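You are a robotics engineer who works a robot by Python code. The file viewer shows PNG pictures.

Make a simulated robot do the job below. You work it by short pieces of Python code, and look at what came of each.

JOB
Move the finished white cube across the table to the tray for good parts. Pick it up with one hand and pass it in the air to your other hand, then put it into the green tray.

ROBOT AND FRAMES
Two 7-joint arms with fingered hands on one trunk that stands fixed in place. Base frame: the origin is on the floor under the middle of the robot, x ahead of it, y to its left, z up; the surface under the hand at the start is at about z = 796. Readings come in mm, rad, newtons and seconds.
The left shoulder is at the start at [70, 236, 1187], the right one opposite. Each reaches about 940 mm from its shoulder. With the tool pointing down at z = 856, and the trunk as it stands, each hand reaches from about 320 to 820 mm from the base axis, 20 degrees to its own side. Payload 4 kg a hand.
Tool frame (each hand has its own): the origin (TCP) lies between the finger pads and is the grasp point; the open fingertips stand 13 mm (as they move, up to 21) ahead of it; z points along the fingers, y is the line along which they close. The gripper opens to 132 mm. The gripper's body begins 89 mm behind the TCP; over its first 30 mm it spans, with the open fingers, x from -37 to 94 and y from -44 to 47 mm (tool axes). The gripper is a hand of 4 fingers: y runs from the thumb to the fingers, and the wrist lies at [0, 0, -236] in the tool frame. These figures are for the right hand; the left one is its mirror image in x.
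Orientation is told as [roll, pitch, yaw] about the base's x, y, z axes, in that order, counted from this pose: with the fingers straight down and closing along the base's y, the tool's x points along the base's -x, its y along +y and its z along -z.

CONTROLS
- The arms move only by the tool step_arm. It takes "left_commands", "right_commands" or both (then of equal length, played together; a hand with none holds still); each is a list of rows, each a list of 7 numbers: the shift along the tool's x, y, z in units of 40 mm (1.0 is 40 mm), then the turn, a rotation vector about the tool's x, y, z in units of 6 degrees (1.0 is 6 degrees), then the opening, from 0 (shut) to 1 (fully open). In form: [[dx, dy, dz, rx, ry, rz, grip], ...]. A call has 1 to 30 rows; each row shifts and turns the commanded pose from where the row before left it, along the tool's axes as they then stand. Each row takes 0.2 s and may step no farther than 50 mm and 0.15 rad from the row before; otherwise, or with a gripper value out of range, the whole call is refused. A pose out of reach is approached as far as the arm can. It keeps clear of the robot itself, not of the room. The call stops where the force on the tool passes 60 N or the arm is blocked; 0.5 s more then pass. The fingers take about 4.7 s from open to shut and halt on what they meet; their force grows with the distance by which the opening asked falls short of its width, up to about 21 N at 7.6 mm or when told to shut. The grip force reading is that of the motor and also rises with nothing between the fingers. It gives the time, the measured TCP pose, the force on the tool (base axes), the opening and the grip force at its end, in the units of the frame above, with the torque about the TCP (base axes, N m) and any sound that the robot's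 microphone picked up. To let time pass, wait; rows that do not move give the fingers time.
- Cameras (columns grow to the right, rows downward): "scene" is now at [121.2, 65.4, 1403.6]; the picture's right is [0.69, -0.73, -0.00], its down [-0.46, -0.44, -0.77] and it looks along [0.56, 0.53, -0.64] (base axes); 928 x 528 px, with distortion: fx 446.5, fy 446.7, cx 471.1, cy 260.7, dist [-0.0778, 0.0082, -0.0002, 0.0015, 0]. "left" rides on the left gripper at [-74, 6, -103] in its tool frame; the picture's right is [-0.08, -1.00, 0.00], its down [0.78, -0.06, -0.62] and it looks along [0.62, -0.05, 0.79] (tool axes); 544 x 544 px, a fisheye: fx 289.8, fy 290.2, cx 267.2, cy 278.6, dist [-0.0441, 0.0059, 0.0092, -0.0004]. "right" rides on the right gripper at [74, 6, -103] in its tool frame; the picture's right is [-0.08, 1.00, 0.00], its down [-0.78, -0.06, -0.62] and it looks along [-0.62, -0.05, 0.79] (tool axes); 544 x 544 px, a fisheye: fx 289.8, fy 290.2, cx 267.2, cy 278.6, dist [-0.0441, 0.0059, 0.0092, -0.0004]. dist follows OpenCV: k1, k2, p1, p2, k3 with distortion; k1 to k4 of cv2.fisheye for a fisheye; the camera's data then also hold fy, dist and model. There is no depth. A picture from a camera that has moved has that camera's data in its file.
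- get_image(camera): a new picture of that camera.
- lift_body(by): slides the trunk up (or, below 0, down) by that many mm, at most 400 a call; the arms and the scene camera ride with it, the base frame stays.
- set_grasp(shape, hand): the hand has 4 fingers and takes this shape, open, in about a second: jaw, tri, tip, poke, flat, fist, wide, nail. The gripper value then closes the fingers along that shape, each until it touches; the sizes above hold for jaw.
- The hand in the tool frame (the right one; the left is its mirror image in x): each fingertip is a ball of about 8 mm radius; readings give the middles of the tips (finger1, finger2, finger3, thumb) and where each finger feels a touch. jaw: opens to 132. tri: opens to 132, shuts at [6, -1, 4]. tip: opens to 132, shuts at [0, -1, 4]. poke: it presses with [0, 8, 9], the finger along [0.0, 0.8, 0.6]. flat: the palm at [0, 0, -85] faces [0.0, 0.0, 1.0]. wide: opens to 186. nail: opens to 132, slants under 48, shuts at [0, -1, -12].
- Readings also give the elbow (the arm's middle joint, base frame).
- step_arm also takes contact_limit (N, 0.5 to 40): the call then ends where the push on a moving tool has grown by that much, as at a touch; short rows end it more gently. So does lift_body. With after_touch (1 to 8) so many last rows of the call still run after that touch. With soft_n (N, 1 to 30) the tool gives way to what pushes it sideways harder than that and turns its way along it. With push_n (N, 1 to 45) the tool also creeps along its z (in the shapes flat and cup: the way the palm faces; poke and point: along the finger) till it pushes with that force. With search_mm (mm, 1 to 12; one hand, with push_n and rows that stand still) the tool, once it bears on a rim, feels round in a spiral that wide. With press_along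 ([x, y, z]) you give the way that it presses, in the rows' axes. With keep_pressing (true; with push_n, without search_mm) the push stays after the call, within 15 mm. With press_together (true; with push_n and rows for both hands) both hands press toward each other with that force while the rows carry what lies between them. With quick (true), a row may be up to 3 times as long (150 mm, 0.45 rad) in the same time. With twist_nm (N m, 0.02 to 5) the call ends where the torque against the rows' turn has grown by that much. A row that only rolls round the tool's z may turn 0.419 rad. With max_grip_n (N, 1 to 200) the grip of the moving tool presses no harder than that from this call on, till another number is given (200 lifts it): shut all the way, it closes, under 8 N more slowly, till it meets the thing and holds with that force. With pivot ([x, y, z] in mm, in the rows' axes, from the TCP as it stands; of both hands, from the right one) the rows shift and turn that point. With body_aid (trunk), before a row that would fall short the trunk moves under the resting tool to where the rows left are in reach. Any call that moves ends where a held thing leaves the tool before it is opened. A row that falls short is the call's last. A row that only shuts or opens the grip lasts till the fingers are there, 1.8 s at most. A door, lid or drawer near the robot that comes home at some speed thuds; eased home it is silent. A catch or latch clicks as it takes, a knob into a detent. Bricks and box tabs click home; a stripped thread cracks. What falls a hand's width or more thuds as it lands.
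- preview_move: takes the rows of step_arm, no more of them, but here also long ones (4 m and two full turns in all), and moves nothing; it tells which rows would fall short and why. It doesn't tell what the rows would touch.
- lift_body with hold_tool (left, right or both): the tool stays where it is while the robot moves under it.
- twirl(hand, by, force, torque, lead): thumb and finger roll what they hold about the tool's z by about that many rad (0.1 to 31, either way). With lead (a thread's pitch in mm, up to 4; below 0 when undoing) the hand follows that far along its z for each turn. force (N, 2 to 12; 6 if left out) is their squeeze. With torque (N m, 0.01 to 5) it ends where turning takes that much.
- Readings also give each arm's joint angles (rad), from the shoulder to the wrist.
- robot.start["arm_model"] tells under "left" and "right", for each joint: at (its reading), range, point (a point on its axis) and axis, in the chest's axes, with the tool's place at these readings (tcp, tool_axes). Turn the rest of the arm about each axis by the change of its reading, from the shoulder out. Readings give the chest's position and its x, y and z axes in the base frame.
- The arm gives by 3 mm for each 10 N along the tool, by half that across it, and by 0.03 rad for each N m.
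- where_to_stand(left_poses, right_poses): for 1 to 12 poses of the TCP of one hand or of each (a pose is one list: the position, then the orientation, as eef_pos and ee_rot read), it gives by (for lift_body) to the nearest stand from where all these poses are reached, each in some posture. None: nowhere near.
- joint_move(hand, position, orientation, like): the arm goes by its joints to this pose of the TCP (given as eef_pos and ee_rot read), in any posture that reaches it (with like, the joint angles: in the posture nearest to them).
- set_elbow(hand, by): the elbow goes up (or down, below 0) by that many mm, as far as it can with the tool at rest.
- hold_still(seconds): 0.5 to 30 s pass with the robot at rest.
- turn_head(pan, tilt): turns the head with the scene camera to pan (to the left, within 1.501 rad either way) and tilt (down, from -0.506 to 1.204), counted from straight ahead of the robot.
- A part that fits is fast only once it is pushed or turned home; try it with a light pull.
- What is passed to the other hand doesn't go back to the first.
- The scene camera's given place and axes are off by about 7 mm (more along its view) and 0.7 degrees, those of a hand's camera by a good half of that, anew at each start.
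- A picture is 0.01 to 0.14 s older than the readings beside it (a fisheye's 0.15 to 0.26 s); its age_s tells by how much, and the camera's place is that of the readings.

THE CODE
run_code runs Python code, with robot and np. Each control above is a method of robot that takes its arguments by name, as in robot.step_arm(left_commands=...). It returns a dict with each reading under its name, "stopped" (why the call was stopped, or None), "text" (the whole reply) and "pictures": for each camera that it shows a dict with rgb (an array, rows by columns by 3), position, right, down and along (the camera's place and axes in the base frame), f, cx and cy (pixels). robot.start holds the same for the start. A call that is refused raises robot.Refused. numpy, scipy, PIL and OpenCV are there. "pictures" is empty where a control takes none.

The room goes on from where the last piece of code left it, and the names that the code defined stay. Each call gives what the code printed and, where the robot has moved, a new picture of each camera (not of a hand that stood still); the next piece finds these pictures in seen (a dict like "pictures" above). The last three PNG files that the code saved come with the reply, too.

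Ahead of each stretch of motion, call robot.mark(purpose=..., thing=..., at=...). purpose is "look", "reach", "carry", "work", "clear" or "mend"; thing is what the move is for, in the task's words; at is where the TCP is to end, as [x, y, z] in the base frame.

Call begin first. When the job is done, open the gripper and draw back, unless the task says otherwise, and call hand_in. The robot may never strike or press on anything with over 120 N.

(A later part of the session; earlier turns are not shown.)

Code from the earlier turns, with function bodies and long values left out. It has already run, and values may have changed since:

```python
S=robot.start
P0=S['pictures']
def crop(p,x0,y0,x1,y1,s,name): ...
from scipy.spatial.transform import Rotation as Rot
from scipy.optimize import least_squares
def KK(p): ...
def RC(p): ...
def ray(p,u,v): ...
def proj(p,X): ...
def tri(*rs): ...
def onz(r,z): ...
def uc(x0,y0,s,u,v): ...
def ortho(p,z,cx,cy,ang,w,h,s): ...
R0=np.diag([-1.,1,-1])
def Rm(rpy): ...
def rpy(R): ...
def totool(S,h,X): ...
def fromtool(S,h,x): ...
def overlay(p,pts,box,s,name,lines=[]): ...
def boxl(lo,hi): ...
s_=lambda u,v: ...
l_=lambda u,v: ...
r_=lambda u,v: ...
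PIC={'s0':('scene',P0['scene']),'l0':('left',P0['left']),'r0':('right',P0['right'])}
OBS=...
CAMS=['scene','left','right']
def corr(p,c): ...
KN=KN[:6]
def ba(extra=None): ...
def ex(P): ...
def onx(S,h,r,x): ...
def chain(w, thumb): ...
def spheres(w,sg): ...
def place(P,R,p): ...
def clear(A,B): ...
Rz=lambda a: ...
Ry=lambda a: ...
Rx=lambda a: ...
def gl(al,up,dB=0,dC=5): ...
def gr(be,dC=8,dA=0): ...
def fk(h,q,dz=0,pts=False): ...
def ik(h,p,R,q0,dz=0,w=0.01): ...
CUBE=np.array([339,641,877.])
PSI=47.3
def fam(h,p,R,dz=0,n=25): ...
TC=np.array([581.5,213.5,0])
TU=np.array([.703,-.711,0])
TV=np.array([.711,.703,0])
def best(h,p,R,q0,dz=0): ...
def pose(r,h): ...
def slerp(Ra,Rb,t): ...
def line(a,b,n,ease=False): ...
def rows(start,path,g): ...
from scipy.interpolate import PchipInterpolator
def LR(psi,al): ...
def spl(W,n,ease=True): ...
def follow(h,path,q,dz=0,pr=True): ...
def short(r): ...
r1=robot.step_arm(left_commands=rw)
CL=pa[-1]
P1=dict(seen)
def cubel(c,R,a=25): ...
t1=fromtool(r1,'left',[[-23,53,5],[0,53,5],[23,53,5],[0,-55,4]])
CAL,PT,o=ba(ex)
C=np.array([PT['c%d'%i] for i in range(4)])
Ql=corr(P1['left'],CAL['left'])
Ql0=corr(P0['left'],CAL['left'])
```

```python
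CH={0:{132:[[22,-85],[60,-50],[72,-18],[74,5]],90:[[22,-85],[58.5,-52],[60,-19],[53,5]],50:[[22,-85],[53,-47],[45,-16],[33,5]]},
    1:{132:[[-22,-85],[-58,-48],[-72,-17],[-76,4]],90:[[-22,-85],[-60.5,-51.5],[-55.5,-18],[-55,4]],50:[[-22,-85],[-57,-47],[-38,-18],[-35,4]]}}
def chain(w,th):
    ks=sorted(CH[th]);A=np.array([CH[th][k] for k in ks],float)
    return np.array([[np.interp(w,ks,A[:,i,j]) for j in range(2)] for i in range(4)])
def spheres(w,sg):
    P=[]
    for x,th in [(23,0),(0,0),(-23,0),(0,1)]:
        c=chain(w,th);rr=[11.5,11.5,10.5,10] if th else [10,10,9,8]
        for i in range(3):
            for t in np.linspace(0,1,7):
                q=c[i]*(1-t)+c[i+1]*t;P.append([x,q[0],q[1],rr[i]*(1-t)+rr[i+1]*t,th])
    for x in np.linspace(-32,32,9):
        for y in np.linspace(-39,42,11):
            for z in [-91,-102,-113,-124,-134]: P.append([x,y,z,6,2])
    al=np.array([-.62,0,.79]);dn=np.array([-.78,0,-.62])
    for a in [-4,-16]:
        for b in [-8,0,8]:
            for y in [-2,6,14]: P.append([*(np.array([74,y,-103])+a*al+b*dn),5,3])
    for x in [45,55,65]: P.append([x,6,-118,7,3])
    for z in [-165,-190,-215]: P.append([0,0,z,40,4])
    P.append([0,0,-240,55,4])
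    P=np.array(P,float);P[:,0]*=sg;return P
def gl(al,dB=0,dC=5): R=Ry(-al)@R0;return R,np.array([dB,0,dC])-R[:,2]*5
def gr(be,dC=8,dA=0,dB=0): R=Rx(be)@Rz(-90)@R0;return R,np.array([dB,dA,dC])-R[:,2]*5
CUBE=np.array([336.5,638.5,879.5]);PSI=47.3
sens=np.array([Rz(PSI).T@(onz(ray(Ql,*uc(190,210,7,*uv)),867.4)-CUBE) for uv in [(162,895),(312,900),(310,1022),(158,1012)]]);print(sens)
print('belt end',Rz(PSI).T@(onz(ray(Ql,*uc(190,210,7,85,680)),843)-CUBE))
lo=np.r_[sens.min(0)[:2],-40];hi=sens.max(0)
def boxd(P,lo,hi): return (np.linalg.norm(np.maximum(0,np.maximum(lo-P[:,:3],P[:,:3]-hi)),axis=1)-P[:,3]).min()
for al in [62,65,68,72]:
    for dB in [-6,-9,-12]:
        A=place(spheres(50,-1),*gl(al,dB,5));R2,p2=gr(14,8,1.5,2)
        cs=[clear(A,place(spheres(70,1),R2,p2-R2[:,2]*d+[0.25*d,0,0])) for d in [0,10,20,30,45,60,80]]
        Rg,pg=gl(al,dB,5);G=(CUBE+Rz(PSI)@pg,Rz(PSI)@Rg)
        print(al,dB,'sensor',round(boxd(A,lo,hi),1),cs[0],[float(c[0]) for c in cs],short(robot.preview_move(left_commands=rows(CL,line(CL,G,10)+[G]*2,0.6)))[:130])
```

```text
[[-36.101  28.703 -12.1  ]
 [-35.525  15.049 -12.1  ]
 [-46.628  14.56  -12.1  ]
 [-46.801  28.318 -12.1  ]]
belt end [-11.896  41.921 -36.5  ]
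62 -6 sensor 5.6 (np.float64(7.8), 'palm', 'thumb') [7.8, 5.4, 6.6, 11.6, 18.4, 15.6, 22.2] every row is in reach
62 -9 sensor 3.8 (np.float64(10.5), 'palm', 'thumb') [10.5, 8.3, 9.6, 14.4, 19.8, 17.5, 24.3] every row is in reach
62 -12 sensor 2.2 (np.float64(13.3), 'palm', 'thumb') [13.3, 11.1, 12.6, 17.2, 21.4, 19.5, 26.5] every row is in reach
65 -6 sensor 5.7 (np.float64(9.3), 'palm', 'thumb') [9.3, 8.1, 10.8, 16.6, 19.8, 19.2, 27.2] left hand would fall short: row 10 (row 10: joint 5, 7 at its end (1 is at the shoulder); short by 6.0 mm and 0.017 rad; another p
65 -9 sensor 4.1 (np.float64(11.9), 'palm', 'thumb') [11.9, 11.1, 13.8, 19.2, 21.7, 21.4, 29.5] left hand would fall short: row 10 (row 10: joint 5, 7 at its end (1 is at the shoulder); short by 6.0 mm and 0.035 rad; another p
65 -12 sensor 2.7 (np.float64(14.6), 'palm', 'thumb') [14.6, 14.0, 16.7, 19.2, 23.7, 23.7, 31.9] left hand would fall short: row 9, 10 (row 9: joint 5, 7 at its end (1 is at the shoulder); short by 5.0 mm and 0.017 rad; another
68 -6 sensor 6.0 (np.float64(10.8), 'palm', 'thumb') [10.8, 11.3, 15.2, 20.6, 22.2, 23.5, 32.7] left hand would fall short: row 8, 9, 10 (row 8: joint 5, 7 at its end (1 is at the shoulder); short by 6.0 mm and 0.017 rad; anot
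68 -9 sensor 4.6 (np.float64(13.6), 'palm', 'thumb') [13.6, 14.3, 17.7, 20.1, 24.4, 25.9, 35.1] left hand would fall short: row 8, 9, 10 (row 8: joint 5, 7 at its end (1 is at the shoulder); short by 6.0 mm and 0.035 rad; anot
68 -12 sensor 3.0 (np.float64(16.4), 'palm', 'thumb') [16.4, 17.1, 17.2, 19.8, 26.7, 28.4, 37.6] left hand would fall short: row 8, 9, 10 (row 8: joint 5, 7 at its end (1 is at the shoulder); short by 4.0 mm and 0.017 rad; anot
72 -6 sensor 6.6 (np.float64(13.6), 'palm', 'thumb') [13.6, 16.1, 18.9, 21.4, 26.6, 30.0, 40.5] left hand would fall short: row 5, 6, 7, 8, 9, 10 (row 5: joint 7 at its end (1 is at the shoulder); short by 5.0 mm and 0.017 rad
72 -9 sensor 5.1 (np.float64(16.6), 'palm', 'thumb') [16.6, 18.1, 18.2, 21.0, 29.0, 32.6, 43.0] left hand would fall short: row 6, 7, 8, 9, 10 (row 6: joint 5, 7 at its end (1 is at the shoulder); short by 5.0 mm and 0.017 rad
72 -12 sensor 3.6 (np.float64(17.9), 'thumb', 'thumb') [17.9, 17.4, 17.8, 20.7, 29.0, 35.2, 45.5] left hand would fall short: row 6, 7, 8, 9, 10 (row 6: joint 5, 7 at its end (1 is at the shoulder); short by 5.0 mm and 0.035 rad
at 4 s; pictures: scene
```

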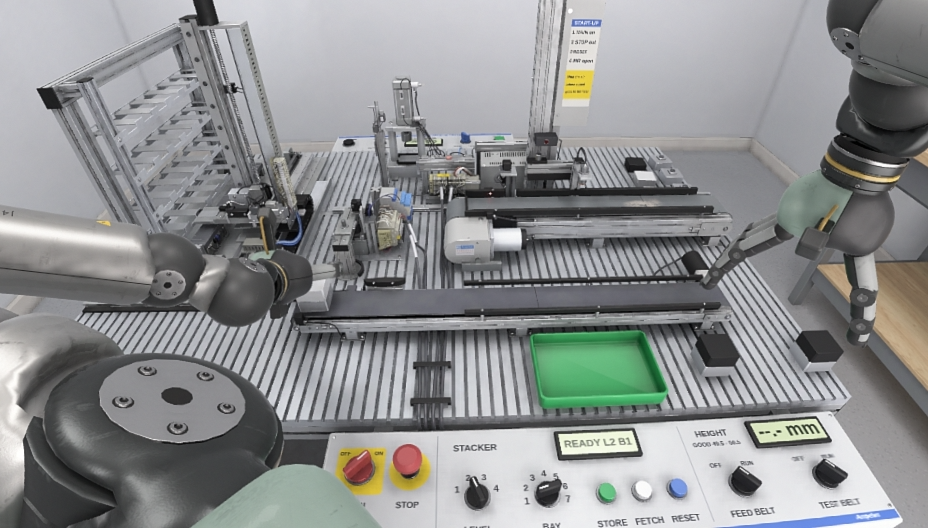

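```python
Rg,pg=gl(62,-9,4.5);G=(CUBE+Rz(PSI)@pg,Rz(PSI)@Rg)
st=((CL[0]+pose(r1,'left')[0])/2,slerp(CL[1],pose(r1,'left')[1],.5))
rw=rows(st,line(st,G,12,True),0.58);print(short(robot.preview_move(left_commands=rw)))
robot.mark(purpose='reach',thing='finished white cube',at=[float(x) for x in G[0]])
r2=robot.step_arm(left_commands=rw,contact_limit=8);print(r2['text']);CL=G;print(G[0],rpy(G[1]))
```

```text
every row is in reach
clock: 6.7
left_eef_pos: [327.5, 629.9, 886.2]
left_ee_rot: [-0.009, -1.08, 0.831]
left_contact_force: [0.2, -0.4, 0.8]
left_torque: [0.01, -0.02, -0.02]
left_grip_width: 76.9
left_finger_force: 0.1
left_shape: jaw
left_fingertips: [[-22.6, 46.0, 4.9], [0.5, 45.7, 5.0], [23.6, 45.9, 5.8], [-0.3, -48.4, 4.2]]
left_joint angles: [-0.339, 2.021, -1.197, 2.342, 1.206, -1.014, -3.019]
left_elbow: [121.6, 562.2, 1299.0]
right_eef_pos: [592.4, 36.0, 1079.9]
right_ee_rot: [-0.004, 0.002, 0.002]
right_contact_force: [0.4, 0.0, -0.4]
right_torque: [-0.01, 0.04, -0.01]
right_grip_width: 131.6
right_finger_force: 0.1
right_shape: jaw
right_fingertips: [[24.0, 74.3, 5.6], [-0.3, 73.3, 4.2], [-23.1, 74.1, 4.8], [-0.4, -74.9, 4.3]]
right_joint angles: [2.183, -0.175, -2.084, 0.955, -1.464, 0.838, 1.011]
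right_elbow: [353.9, -146.2, 1368.3]
left joints allow a turn about the tool's z of: [0.0, -6.109]
trunk travel left (down, up): [-667.0, 273.0]
chest position: [3.6, 2.8, 1187.2]
chest axes: [[1.0, 0.0, -0.0025], [0.0, 1.0, -0.0024], [0.0025, 0.0024, 1.0]]
head pan, tilt: [0.754, 0.686]
[327.403 628.641 886.347] [-0.    -1.082  0.826]
at 7 s; pictures: scene, left
```

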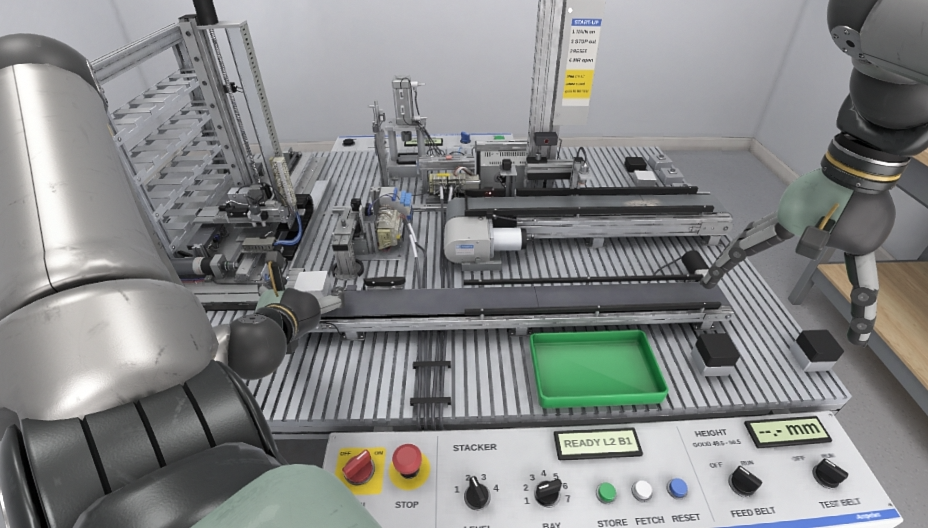

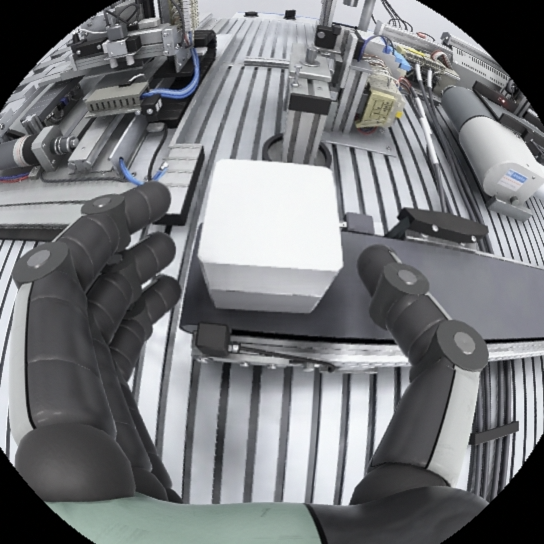

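```python
P2=dict(seen)
overlay(corr(P2['left'],CAL['left']),fromtool(r2,'left',r2['left_fingertips']),(100,130,440,380),4,'a.png',cubel(CUBE,Rz(PSI)))
print((fromtool(r2,'left',r2['left_fingertips'])-CUBE)@Rz(PSI))
```

```text
[[  2.664  46.819  24.128]
 [ -8.136  46.459   3.709]
 [-18.318  46.597 -17.043]
 [ -8.698 -47.634   5.19 ]]
at 7 s; pictures: a.png
```

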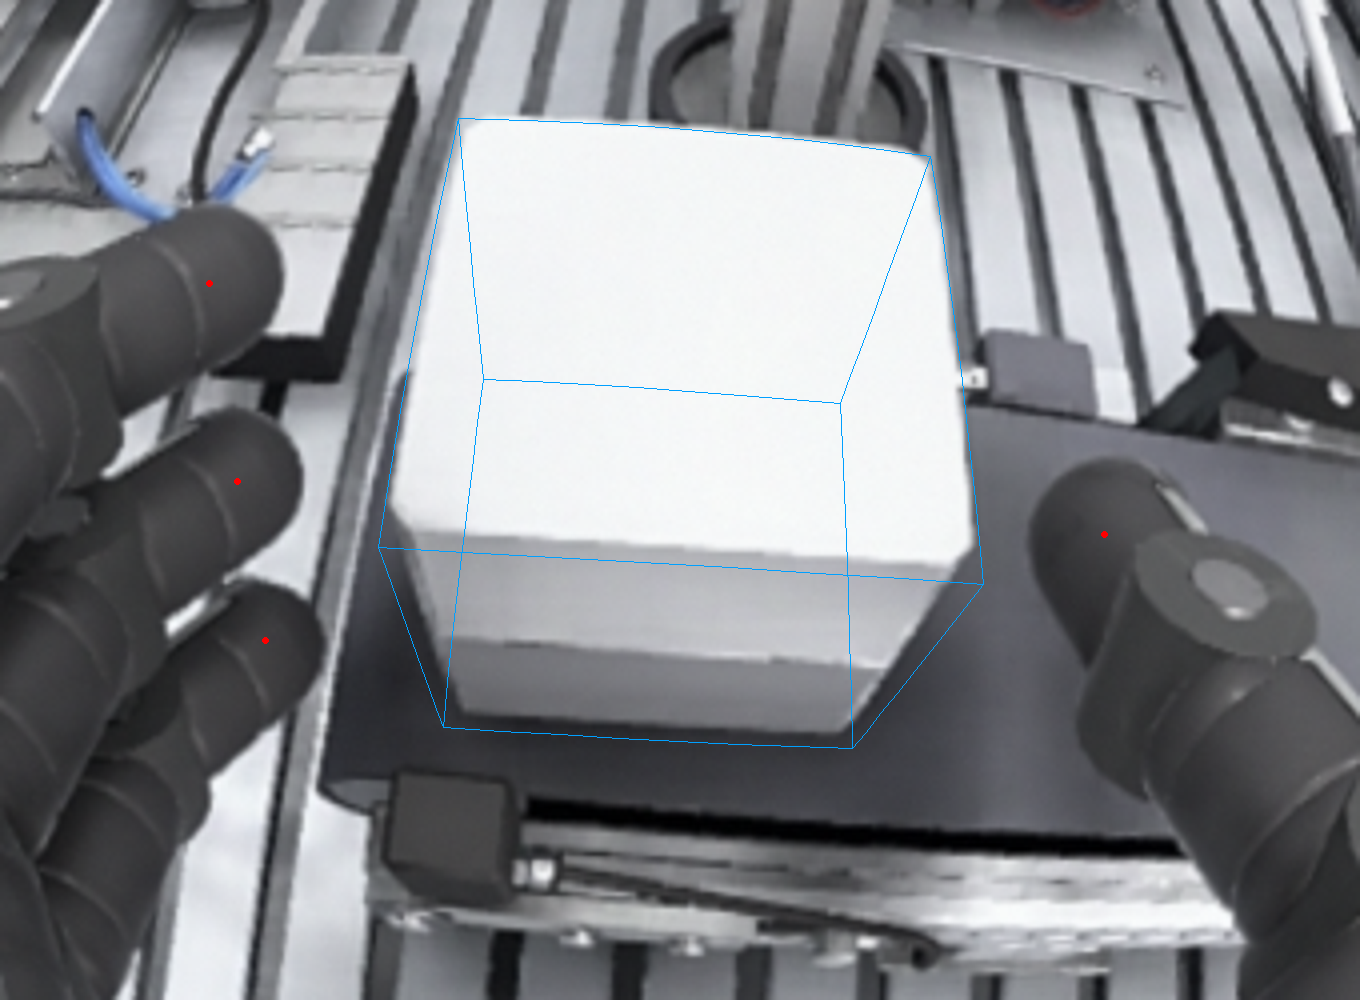

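```python
PIC['l2']=('left',P2['left'])
for i,uv in enumerate([(463,120),(930,158),(977,570),(388,528),(846,735)]): OBS['c%d'%i].append(('l2',uc(100,130,4,*uv)))
t2=fromtool(r2,'left',[[-23,46.3,5],[0,46.3,5],[23,46.3,5],[0,-48.3,4]])
for uv,X in zip([(208,280),(236,477),(263,637),(1105,535)],t2): KN.append(('l2',uc(100,130,4,*uv),X,1.2))
OBS['plate']=[('l1',uc(150,30,4,905,529)),('l2',uc(100,130,4,1155,73)),('l0',uc(0,0,4,533,163))]
CAL,PT,o=ba(ex)
for c in CAMS: print(c,CAL[c][:3],np.degrees(CAL[c][3:]))
C=np.array([PT['c%d'%i] for i in range(4)]);print(C.mean(0),np.linalg.norm(C-np.roll(C,1,0),axis=1),PT['c4'],PT['tablecorner'])
if C.mean(0)[2]>902:
    r3=robot.step_arm(left_commands=[[0,0,0,0,0,0,0.29]]*2);print(r3['text'])
```

```text
scene [  7.89   -2.011 -13.308] [-0.266 -0.09   0.083]
left [-0.862  1.644 11.693] [-0.434  0.183 -0.017]
right [2.144 1.749 0.843] [ 0.17   0.763 -0.474]
[336.454 638.392 905.295] [48.031 48.809 48.041 48.705] [337.926 604.569 856.089] [ 828.517 -134.409  798.769]
clock: 8.5
left_eef_pos: [327.7, 630.2, 885.8]
left_ee_rot: [-0.006, -1.08, 0.825]
left_contact_force: [-0.6, -0.1, 0.1]
left_mean force: [0.25, 0.29, -0.01]
left_torque: [0.05, -0.01, 0.03]
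left_grip_width: 45.2
left_finger_force: 20.2
left_shape: jaw
left_fingertips: [[-22.3, 29.3, 5.2], [-0.7, 30.3, 5.7], [23.4, 29.8, 5.2], [-0.5, -32.1, 2.7]]
left_touch: [[-21.2, 24.0, 5.6], [-0.5, 24.1, 4.9], [23.9, 23.9, 4.9], [0.0, -25.5, 3.1]]
left_joint angles: [-0.337, 2.018, -1.197, 2.34, 1.206, -1.016, -3.023]
left_elbow: [121.6, 562.2, 1299.0]
right_eef_pos: [592.8, 36.0, 1079.5]
right_ee_rot: [-0.002, 0.002, 0.003]
right_contact_force: [-0.1, -0.5, -0.4]
right_mean force: [-0.06, -0.03, 0.07]
right_torque: [0.0, 0.03, -0.02]
right_grip_width: 131.6
right_finger_force: 0.1
right_shape: jaw
right_fingertips: [[24.0, 74.3, 5.6], [-0.3, 73.3, 4.2], [-23.1, 74.1, 4.8], [-0.4, -74.9, 4.3]]
right_joint angles: [2.183, -0.175, -2.084, 0.955, -1.464, 0.84, 1.009]
right_elbow: [353.9, -146.2, 1368.3]
left joints allow a turn about the tool's z of: [0.0, -6.109]
trunk travel left (down, up): [-667.0, 273.0]
chest position: [3.9, 2.9, 1187.2]
chest axes: [[1.0, 0.0, -0.0028], [0.0, 1.0, -0.0024], [0.0028, 0.0024, 1.0]]
head pan, tilt: [0.754, 0.686]
at 8 s; pictures: scene, left
```

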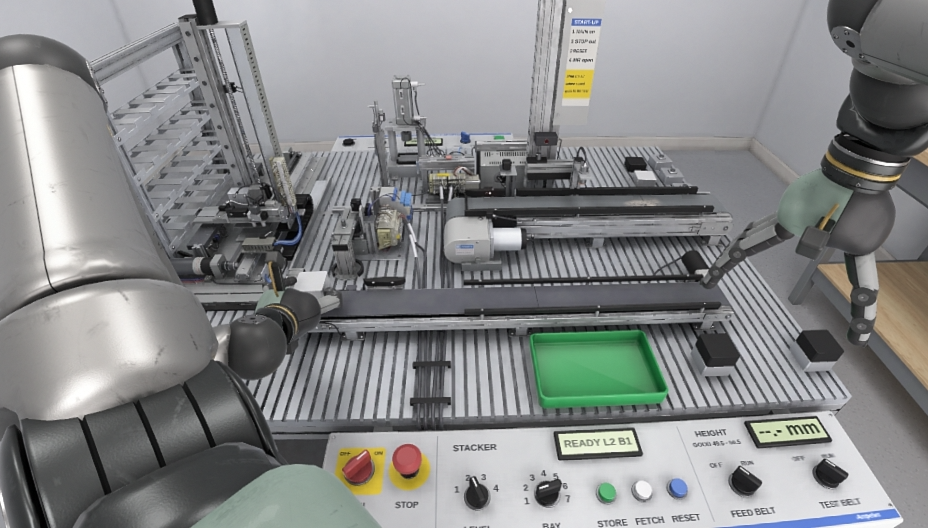

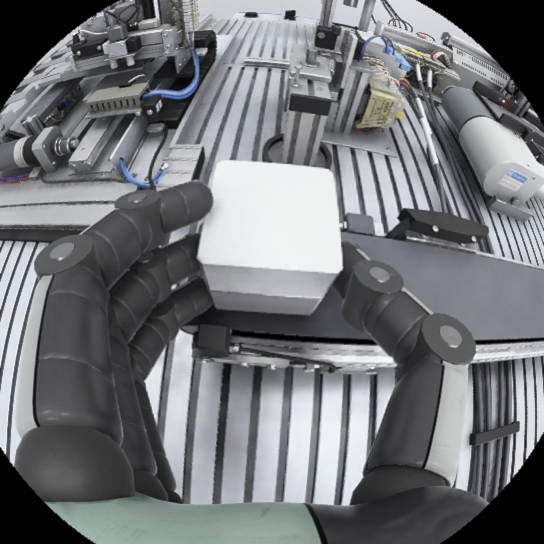

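```python
P3=dict(seen);Ql=corr(P3['left'],CAL['left'])
J={}
for n,b,x in [('f pip',(62,251),-32),('f dip',(136,198),-31),('t 1',(451,336),-10),('t 2',(379,272),-9.5)]:
    J[n]=onx(r3,'left',ray(Ql,*b),x);print(n,J[n])
CH[0].pop(50);CH[1].pop(50)
CH[0][45]=[[22,-85],list(J['f pip'][1:]),list(J['f dip'][1:]),[30,5]];CH[1][45]=[[-22,-85],list(J['t 1'][1:]),list(J['t 2'][1:]),[-32,3]]
CUBE=np.array([336.5,638.5,880.]);pl,Rl=pose(r3,'left');cL=Rl.T@(CUBE-pl);RcL=Rl.T@Rz(PSI);print(cL)
R1=Ry(-62)@R0;p1=-R1@cL;print(p1)
BE=15
for H,ps in [((620,120,950),-5),((630,110,950),-8),((630,100,950),-3)]:
    H=np.array(H,float);F=Rz(ps);HL=H+F@p1
    R2,p2=gr(BE,7,1.5,1);HR=(H+F@p2,F@R2);PR=(H+F@(p2-R2[:,2]*85+[26,-6,0]),F@R2)
    g=CL[0]
    pl_=line(CL,(g+[0,0,30],CL[1]),5)+spl([[*(g+[0,0,30]),PSI,62],[*(g+[14,-3,56]),PSI-1.5,62],[440,578,962,33,62],[565,395,965,13,62],[*HL,ps,62]],23,True)
    sr=pose(r3,'right')
    pr_=[sr]*5+line(sr,PR,20,True)+[PR]*3
    rl=rows(CL,pl_,0.29);rr=rows(sr,pr_,[1]*5+[0.53]*23)
    print(H,ps,np.linalg.norm(np.array(rl)[:,:3],axis=1).max()*40,robot.preview_move(left_commands=rl,right_commands=rr)['text'][:400])
    print([clear(place(spheres(45,-1),a[1],a[0]),place(spheres(70,1),b[1],b[0]))[0] for a,b in list(zip(pl_,pr_))[-6:]])
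    c=TC+22*TU-7*TV+[0,0,824];Ft=Rz(-5);TR=(c+Ft@p2,Ft@R2);TU_=(TR[0]+[0,0,70],TR[1])
    full=line(sr,PR,12)+line(PR,HR,5)+line(HR,TU_,5)+line(TU_,TR,5)
    print(short(robot.preview_move(right_commands=rows(sr,full,0.53))))
```

```text
f pip [-32.     52.894 -47.593]
f dip [-31.     45.224 -14.805]
t 1 [-10.    -55.982 -48.216]
t 2 [ -9.5   -39.14  -16.834]
[-0.573 -0.752 13.382]
[-12.084   0.752   5.777]
[620. 120. 950.] -5 36.411517350243805 every row is in reach
left fingertips at the last pose, as now bent (base frame): [[623.0, 148.0, 975.0], [613.0, 150.0, 954.0], [602.0, 151.0, 934.0], [605.0, 89.0, 955.0]]
right fingertips at the last pose, as now bent (base frame): [[718.0, 105.0, 1047.0], [716.0, 83.0, 1041.0], [714.0, 61.0, 1035.0], [568.0, 96.0, 1041.0]]
[np.float64(97.3), np.float64(73.5), np.float64(57.3), np.float64(50.8), np.float64(46.3), np.float64(34.5)]
every row is in reach
[630. 110. 950.] -8 37.13370405867043 every row is in reach
left fingertips at the last pose, as now bent (base frame): [[635.0, 138.0, 975.0], [624.0, 140.0, 955.0], [613.0, 142.0, 934.0], [613.0, 79.0, 956.0]]
right fingertips at the last pose, as now bent (base frame): [[727.0, 90.0, 1047.0], [724.0, 68.0, 1041.0], [721.0, 46.0, 1035.0], [577.0, 89.0, 1041.0]]
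[np.float64(98.1), np.float64(74.6), np.float64(58.6), np.float64(51.8), np.float64(47.1), np.float64(34.5)]
every row is in reach
[630. 100. 950.] -3 37.17732040033221 every row is in reach
left fingertips at the last pose, as now bent (base frame): [[632.0, 129.0, 975.0], [621.0, 130.0, 954.0], [611.0, 131.0, 934.0], [616.0, 68.0, 955.0]]
right fingertips at the last pose, as now bent (base frame): [[728.0, 89.0, 1047.0], [727.0, 67.0, 1041.0], [726.0, 44.0, 1035.0], [578.0, 74.0, 1041.0]]
[np.float64(101.1), np.float64(76.1), np.float64(58.6), np.float64(50.9), np.float64(46.1), np.float64(34.5)]
every row is in reach
at 8 s; pictures: scene
```

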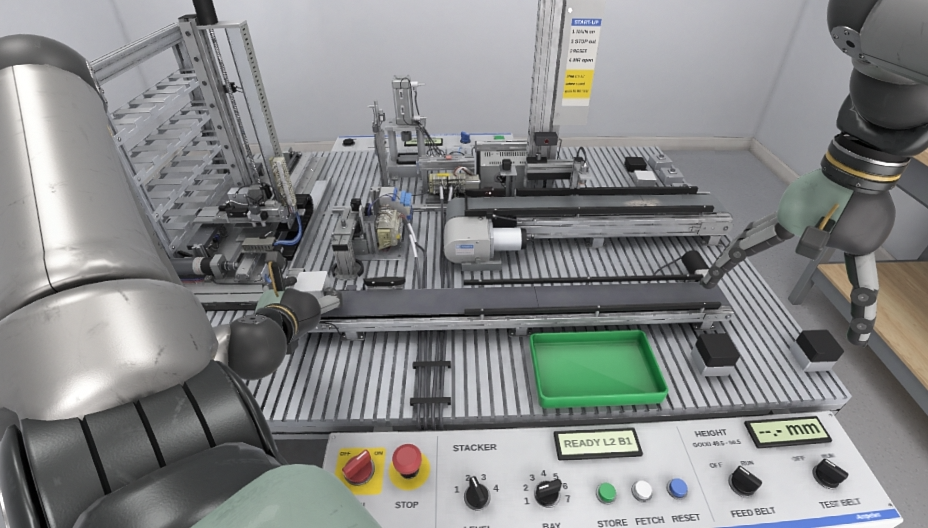

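```python
H=np.array([632,110,950.]);ps=-5;F=Rz(ps);HL=H+F@p1
R2,p2=gr(BE,7,1.5,1);HR=(H+F@p2,F@R2);PR=(H+F@(p2-R2[:,2]*85+[26,-6,0]),F@R2)
g=CL[0]
W=[[*(g+[0,0,30]),PSI,62],[*(g+[14,-3,56]),PSI-1.5,62],[440,578,962,33,62],[565,395,965,13,62],[*HL,ps,62]]
out=spl([[*HL,ps,62],[*(HL+F@[-58,3,0]),ps,62],[*(HL+F@[-68,90,0]),ps+5,62],[545,420,985,15,62]],12)
test=line(CL,(g+[0,0,30],CL[1]),3)+spl(W,15)+out
t=short(robot.preview_move(left_commands=rows(CL,test,0.29)));print(t)
pl_=line(CL,(g+[0,0,30],CL[1]),5)+spl(W,24,True)
pr_=[sr]*6+line(sr,PR,20,True)+[PR]*3
rl=rows(CL,pl_,0.29);rr=rows(sr,pr_,[1]*6+[0.53]*23)
t2=short(robot.preview_move(left_commands=rl,right_commands=rr));print(t2)
if 'every' in t and 'every' in t2:
    robot.mark(purpose='carry',thing='finished white cube',at=[float(x) for x in HL])
    r4=robot.step_arm(left_commands=rl,right_commands=rr);print(r4['text']);CL=pl_[-1];CR=PR
    print(CL[0],rpy(CL[1]),CR[0],rpy(CR[1]))
```

```text
left hand would fall short: row 18, 19, 20, 21 (row 18: joint 1, 2 at its end (1 is at the shoulder); short by 21.0 mm and 0.017 rad; another posture of the arm reaches the last pose; with body_aid the robot looks for a place from
every row is in reach
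at 8 s; pictures: scene
```

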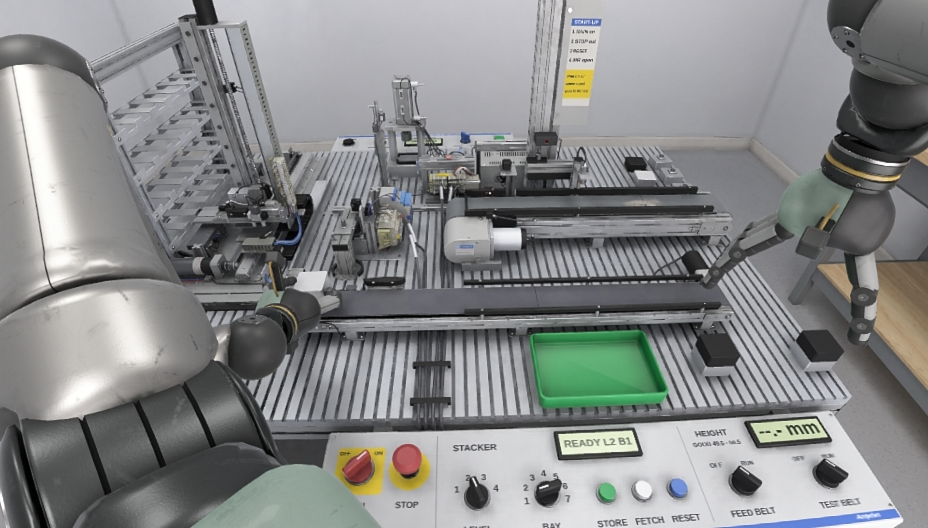

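```python
def plan(H,ps):
    H=np.array(H,float);F=Rz(ps);HL=H+F@p1
    HR=(H+F@p2,F@R2);PR=(H+F@(p2-R2[:,2]*85+[26,-6,0]),F@R2)
    W=[[*(g+[0,0,30]),PSI,62],[*(g+[14,-3,56]),PSI-1.5,62],[440,578,962,33,62],[570,395,965,11,62],[*HL,ps,62]]
    out=spl([[*HL,ps,62],[*(HL+F@[-58,3,0]),ps,62],[*(HL+F@[-68,90,0]),ps+5,62],[545,420,985,15,62]],12)
    return H,F,HL,HR,PR,W,out
for Hh,ps in [((632,140,950),-5),((632,140,950),-10),((632,125,950),-10),((640,150,945),-8),((625,160,945),-10),((640,130,945),-13)]:
    H,F,HL,HR,PR,W,out=plan(Hh,ps)
    test=line(CL,(g+[0,0,30],CL[1]),3)+spl(W,15)+out
    full=line(sr,PR,12)+line(PR,HR,5)+line(HR,TU_,5)+line(TU_,TR,5)
    print(Hh,ps,short(robot.preview_move(left_commands=rows(CL,test,0.29)))[:140],'|',short(robot.preview_move(right_commands=rows(sr,full,0.53)))[:140])
    print('  ',best('left',HL,F@R1,np.array([-1,2.5,.8,2.25,-.8,-1,-1.75]))[:3],best('right',*PR,np.array([1.8,-.2,-1.8,.9,-1.1,.3,2.6]))[:3])
```

```text
(632, 140, 950) -5 every row is in reach | every row is in reach
   (array([-1.12,  2.55,  0.82,  2.2 , -0.66, -1.02, -1.93]), 0.01, 0.02) (array([ 2.01, -0.29, -2.21,  0.63, -1.12,  0.99,  2.77]), 0.01, 0.11)
(632, 140, 950) -10 every row is in reach | every row is in reach
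   (array([-1.07,  2.48,  0.7 ,  2.22, -0.33, -0.96, -2.24]), 0.0, 0.08) (array([ 2.  , -0.26, -2.1 ,  0.66, -1.21,  0.87,  2.8 ]), 0.0, 0.14)
(632, 125, 950) -10 every row is in reach | every row is in reach
   (array([-1.1 ,  2.52,  0.76,  2.21, -0.42, -0.98, -2.16]), 0.0, 0.05) (array([ 2.  , -0.2 , -2.05,  0.72, -1.22,  0.81,  2.79]), 0.0, 0.2)
(640, 150, 945) -8 every row is in reach | every row is in reach
   (array([-1.08,  2.49,  0.7 ,  2.19, -0.35, -0.97, -2.2 ]), 0.0, 0.07) (array([ 1.98, -0.34, -2.26,  0.55, -1.1 ,  1.03,  2.82]), 0.01, 0.06)
(625, 160, 945) -10 every row is in reach | every row is in reach
   (array([-1.04,  2.43,  0.61,  2.24, -0.2 , -0.96, -2.35]), 0.0, 0.11) (array([ 1.99, -0.3 , -2.09,  0.63, -1.21,  0.86,  2.82]), 0.01, 0.1)
(640, 130, 945) -13 every row is in reach | every row is in reach
   (array([-1.08,  2.48,  0.67,  2.18, -0.2 , -0.91, -2.36]), 0.0, 0.07) (array([ 1.98, -0.23, -2.06,  0.66, -1.24,  0.81,  2.81]), 0.0, 0.17)
at 8 s; pictures: scene
```

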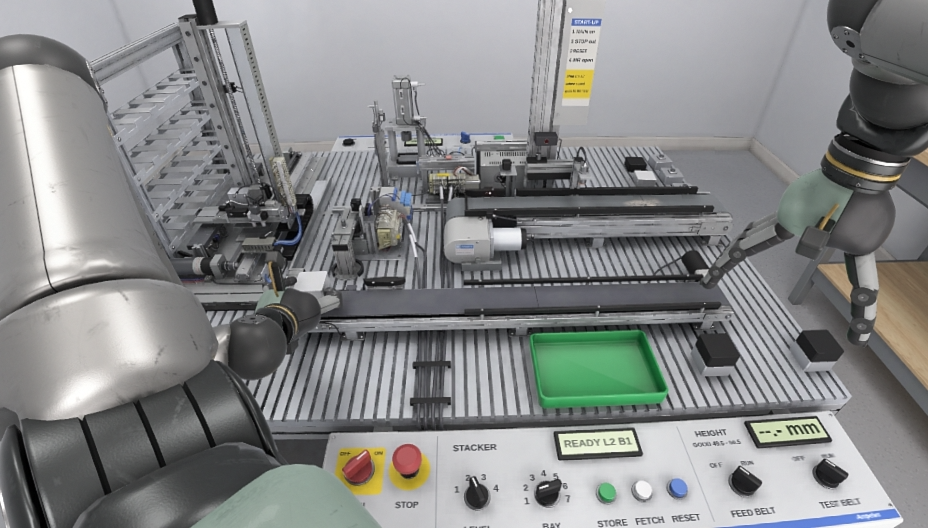

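```python
ps=-10;H,F,HL,HR,PR,W,out=plan((632,140,950),ps)
pl_=line(CL,(g+[0,0,30],CL[1]),5)+spl(W,24,True)
pr_=[sr]*6+line(sr,PR,20,True)+[PR]*3
rl=rows(CL,pl_,0.29);rr=rows(sr,pr_,[1]*6+[0.53]*23)
t2=short(robot.preview_move(left_commands=rl,right_commands=rr));print(t2)
if 'every' in t2:
    robot.mark(purpose='carry',thing='finished white cube',at=[float(x) for x in HL])
    r4=robot.step_arm(left_commands=rl,right_commands=rr);print(r4['text']);CL=pl_[-1];CR=PR
    print(CL[0],rpy(CL[1]),CR[0],rpy(CR[1]))
```

```text
every row is in reach
clock: 15.5
left_eef_pos: [617.5, 142.1, 957.7]
left_ee_rot: [-0.008, -1.077, -0.173]
left_contact_force: [-0.2, 0.5, -1.8]
left_torque: [0.01, 0.05, 0.01]
left_grip_width: 44.9
left_finger_force: 19.0
left_shape: jaw
left_fingertips: [[-22.3, 29.3, 5.2], [-0.7, 30.3, 5.7], [22.4, 30.0, 4.7], [-0.4, -33.3, 2.4]]
left_touch: [[-20.4, 24.1, 5.5], [-0.4, 23.9, 5.2], [22.8, 23.7, 4.7], [-0.6, -25.3, 2.8]]
left_joint angles: [-1.04, 2.496, 0.682, 2.243, -0.351, -0.967, -2.196]
left_elbow: [331.6, 429.7, 1312.9]
right_eef_pos: [650.9, 106.8, 1046.5]
right_ee_rot: [-0.001, 0.26, -1.744]
right_contact_force: [0.3, 0.4, 1.3]
right_torque: [0.0, 0.0, 0.01]
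right_grip_width: 69.7
right_finger_force: 0.1
right_shape: jaw
right_fingertips: [[23.3, 43.0, 4.6], [0.3, 42.8, 5.2], [-23.0, 42.7, 5.2], [-0.9, -45.6, 3.8]]
right_joint angles: [1.995, -0.227, -1.998, 0.682, -1.285, 0.778, 2.758]
right_elbow: [376.6, -128.7, 1313.0]
left joints allow a turn about the tool's z of: [0.873, -5.236]
right joints allow a turn about the tool's z of: [0.349, -6.283]
trunk travel left (down, up): [-667.0, 273.0]
chest position: [5.2, 2.2, 1188.2]
chest axes: [[1.0, 0.0, -0.0042], [0.0, 1.0, -0.0012], [0.0042, 0.0012, 1.0]]
head pan, tilt: [0.754, 0.686]
[620.23  142.839 955.777] [ 0.    -1.082 -0.175] [ 653.763  107.94  1043.933] [ 0.     0.262 -1.745]
at 15 s; pictures: scene, right, left
```

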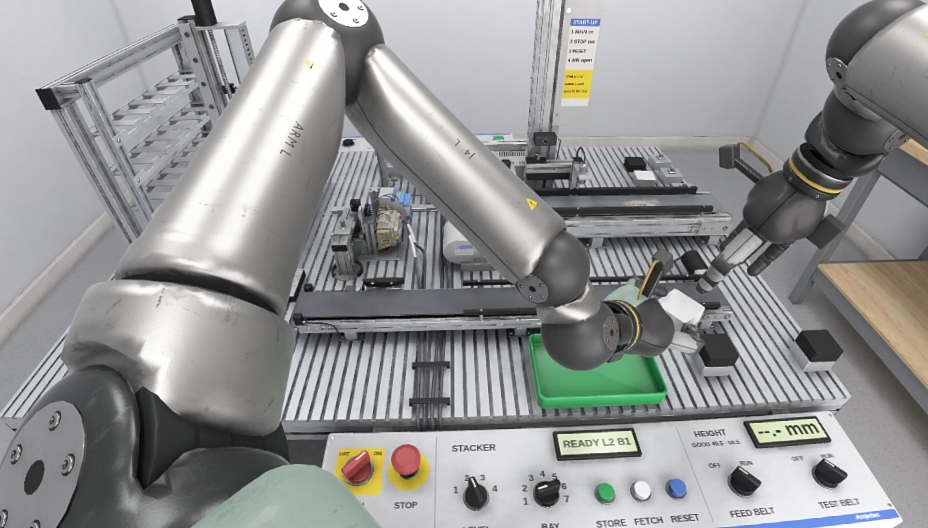

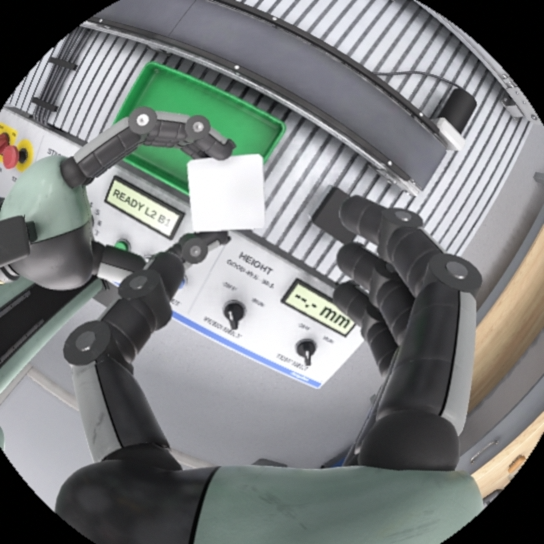

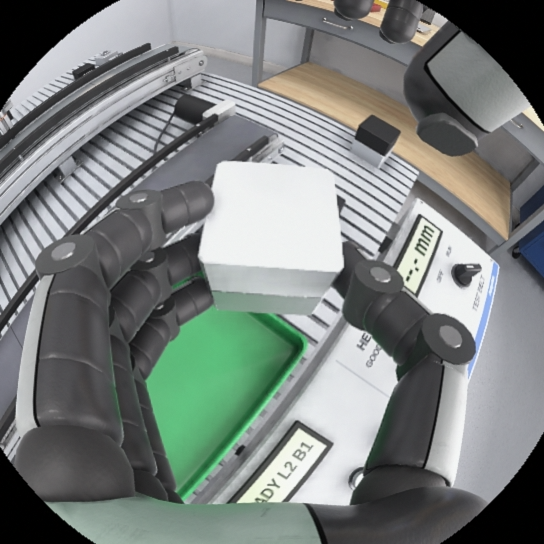

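```python
P4=dict(seen);pl,Rl=pose(r4,'left');Cc=pl+Rl@cL;Fc=Rl@RcL;print(Cc,Rot.from_matrix(Fc).as_euler('xyz',degrees=True))
Qr=corr(P4['right'],CAL['right']);Ql=corr(P4['left'],CAL['left'])
A=place(spheres(45,-1),Rl,pl)
overlay(Qr,A[A[:,4]!=2][:,:3],(0,80,320,330),4,'a.png',cubel(Cc,Fc,24.5)+[(pl+Rl@a,pl+Rl@b) for a,b in boxl([-37,-44,-138],[37,47,-85])])
sr=pose(r4,'right');Bq=place(spheres(70,1),sr[1],sr[0])
overlay(Ql,Bq[Bq[:,4]<2][:,:3],(150,0,544,340),3,'b.png',cubel(Cc,Fc,24.5))
for n,b,x in [('f pip',(457,269),32),('f dip',(403,214),31),('t 1',(85,341),10),('t 2',(139,281),9.5)]: print(n,onx(r4,'right',ray(Qr,*b),x))
print(chain(70,0),chain(70,1))
R2,p2=gr(BE,7,1.5,1.5)
s0=Fc.T@(sr[0]-Cc)-p2;print(s0)
zt=-R2[:,2]
Wr=np.array([s0,zt*45+[12,0,0],zt*22+[5,0,0],[0,0,0]]);ss=np.r_[0,np.cumsum(np.linalg.norm(np.diff(Wr,axis=0),axis=1))]
f=PchipInterpolator(ss/ss[-1],Wr);n=14
pin=[(Cc+Fc@(p2+f(t)),slerp(sr[1],Fc@R2,min(1,2*t))) for t in np.arange(1,n+1)/n]
for p,R in pin:
    Bq=place(spheres(70,1),R,p);Bc=Bq.copy();Bc[:,:3]=(Bq[:,:3]-Cc)@Fc
    print(clear(A,Bq),round(boxd(Bc,-np.ones(3)*24.5,np.ones(3)*24.5),1))
print(short(robot.preview_move(right_commands=rows(sr,pin,0.53))))
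```

```text
[629.221 139.18  951.865] [-0.054  0.172 -9.982]
f pip [ 32.     54.084 -54.198]
f dip [ 31.     51.975 -20.949]
t 1 [ 10.    -55.959 -54.121]
t 2 [  9.5   -45.485 -22.51 ]
[[ 22.    -85.   ]
 [ 56.009 -50.041]
 [ 53.433 -17.136]
 [ 42.778   5.   ]] [[-22.    -85.   ]
 [-58.492 -50.04 ]
 [-48.229 -17.482]
 [-44.778   3.556]]
[ 25.179 -28.427  82.86 ]
(np.float64(31.2), 'cam', 'thumb') 51.1
(np.float64(27.6), 'cam', 'thumb') 45.5
(np.float64(24.3), 'cam', 'thumb') 39.8
(np.float64(21.7), 'cam', 'thumb') 34.1
(np.float64(20.2), 'cam', 'thumb') 28.4
(np.float64(20.0), 'cam', 'thumb') 22.8
(np.float64(21.0), 'cam', 'thumb') 17.5
(np.float64(17.7), 'palm', 'thumb') 12.5
(np.float64(13.8), 'palm', 'thumb') 8.2
(np.float64(10.0), 'palm', 'thumb') 5.4
(np.float64(7.5), 'palm', 'thumb') 4.7
(np.float64(6.1), 'palm', 'thumb') 6.1
(np.float64(6.6), 'palm', 'thumb') 7.5
(np.float64(8.5), 'palm', 'thumb') 8.8
every row is in reach
at 15 s; pictures: scene, a.png, b.png
```

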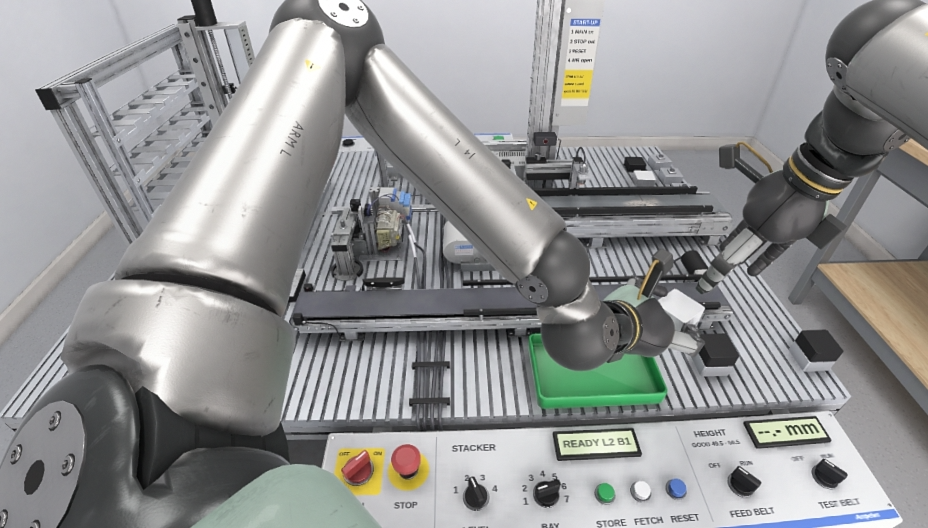

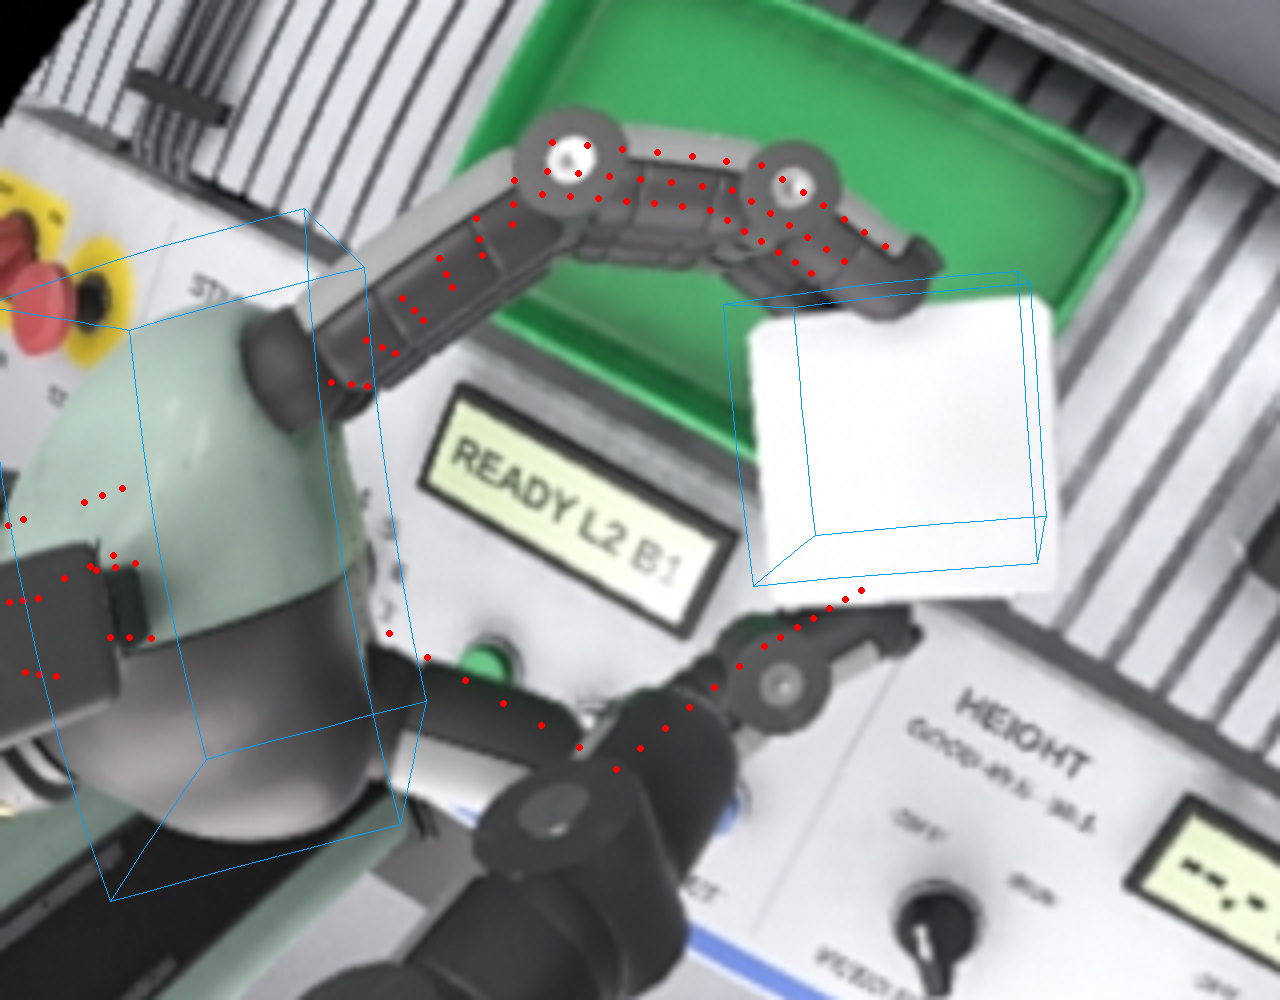

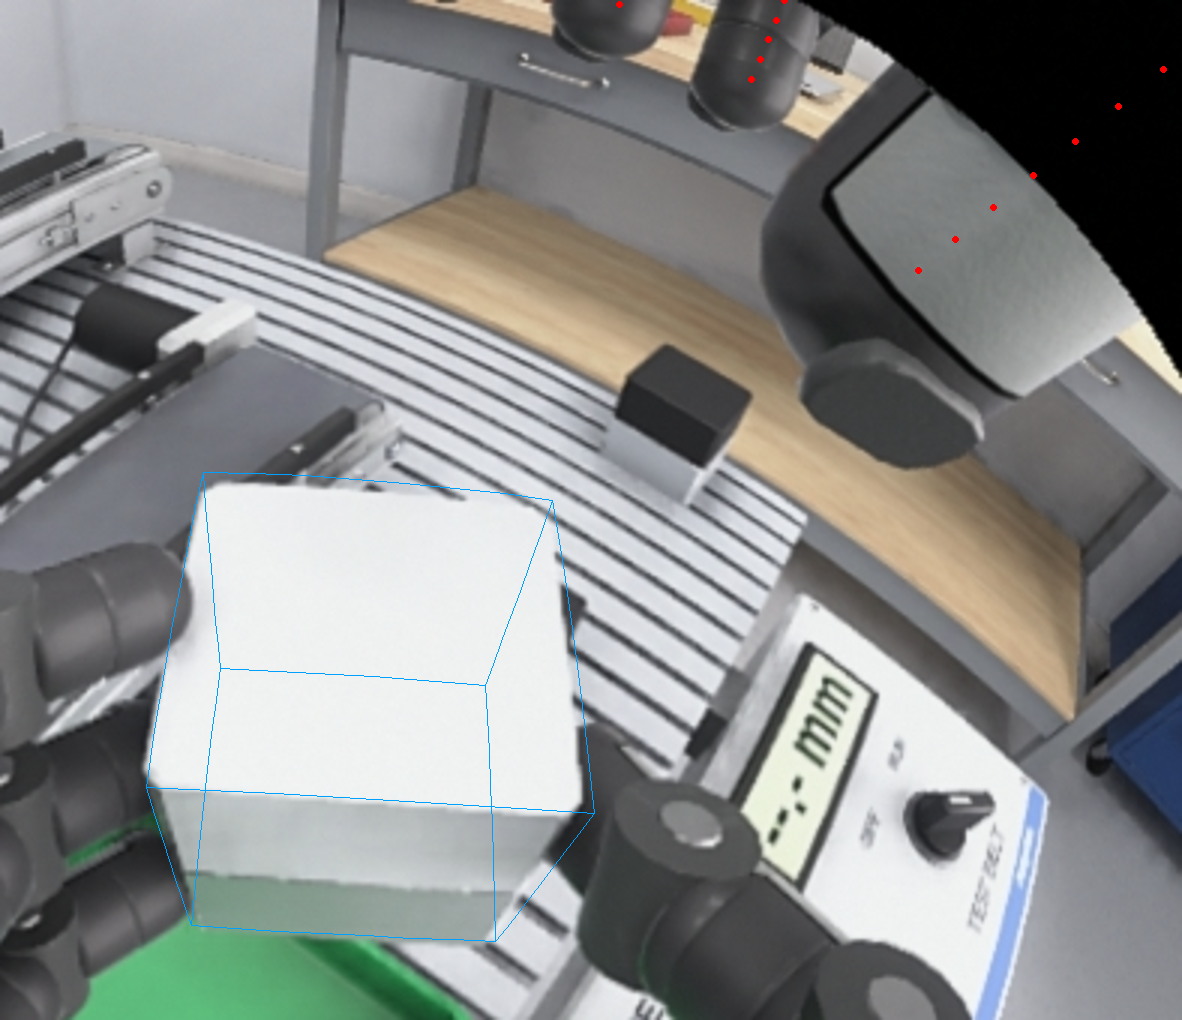

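```python
def tips(w,sg): return np.array([[23*sg,w/2+8,5],[0,w/2+8,5],[-23*sg,w/2+8,5],[0,-w/2-10,4.]])
oL=[uc(150,0,3,*a) for a in [(205,483),(550,510),(584,818),(144,788)]]
oR=[uc(0,80,4,*a) for a in [(1050,291),(1058,590),(772,613),(746,324)]]
cor=np.array([[1,1,1],[1,-1,1],[-1,-1,1],[-1,1,1]])*[24.2,24.2,24.5]
def resid(x):
    cl,cr,d,dc=x[:6],x[6:12],x[12:18],x[18:24]
    Dr=Rot.from_rotvec(d[3:]).as_matrix();p0=sr[0]
    w2r=lambda X:(X-p0-d[:3])@Dr+p0      # true world -> right's believed world
    r2w=lambda X:(X-p0)@Dr.T+p0+d[:3]
    ql=corr(P4['left'],cl);qr=corr(P4['right'],cr)
    X=Cc+dc[:3]+cor@(Fc@Rot.from_rotvec(dc[3:]).as_matrix()).T
    r=list(((proj(ql,X)-oL)/.8).ravel())+list(((proj(qr,w2r(X))-oR)/.8).ravel())
    T_=r2w(fromtool(r4,'right',tips(70,1)))
    r+=list((proj(ql,T_[1])[0]-uc(150,0,3,611,0))/1.2)+list((proj(ql,T_[2])[0]-uc(150,0,3,748,78))/1.2)+list((proj(ql,T_[3])[0]-uc(150,0,3,905,265))/5)
    for k,uv,Xk,sg in KN:
        if k[0]=='l': r+=list((proj(corr(PIC[k][1],cl),Xk)[0]-uv)/sg)
        if k[0]=='r': r+=list((proj(corr(PIC[k][1],cr),Xk)[0]-uv)/sg)
    s=np.array([2,2,2,.008,.008,.008])
    return np.r_[r,(cl-CAL['left'])/s,(cr-CAL['right'])/s,d/[3,3,3,.008,.008,.008],dc/[2,2,2,.03,.03,.03]]
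o=least_squares(resid,np.r_[CAL['left'],CAL['right'],np.zeros(12)],x_scale='jac');x=o.x
print(np.sqrt(np.mean(o.fun**2)),x[6:9],np.degrees(x[9:12]),'hand',Fc.T@x[12:15],np.degrees(Fc.T@x[15:18]),'cube',Fc.T@x[18:21],np.degrees(x[21:]))
Dr=Rot.from_rotvec(x[15:18]).as_matrix();Cr=(Cc+x[18:21]-sr[0]-x[12:15])@Dr+sr[0];Fr=Dr.T@Fc@Rot.from_rotvec(x[21:]).as_matrix()
print(Fc.T@(Cr-Cc),Rot.from_matrix(Fr).as_euler('xyz',degrees=True));CALR=x[6:12]
```

```text
0.8722741402290021 [1.698 2.061 1.584] [ 0.462  0.954 -0.187] hand [-4.778  3.525  0.966] [ 0.363  0.029 -0.341] cube [-1.117 -0.003 -0.289] [-1.091  1.253 -0.839]
[ 3.564 -4.274 -1.42 ] [ -1.519   1.384 -10.501]
at 15 s; pictures: none, as the robot has not moved
```

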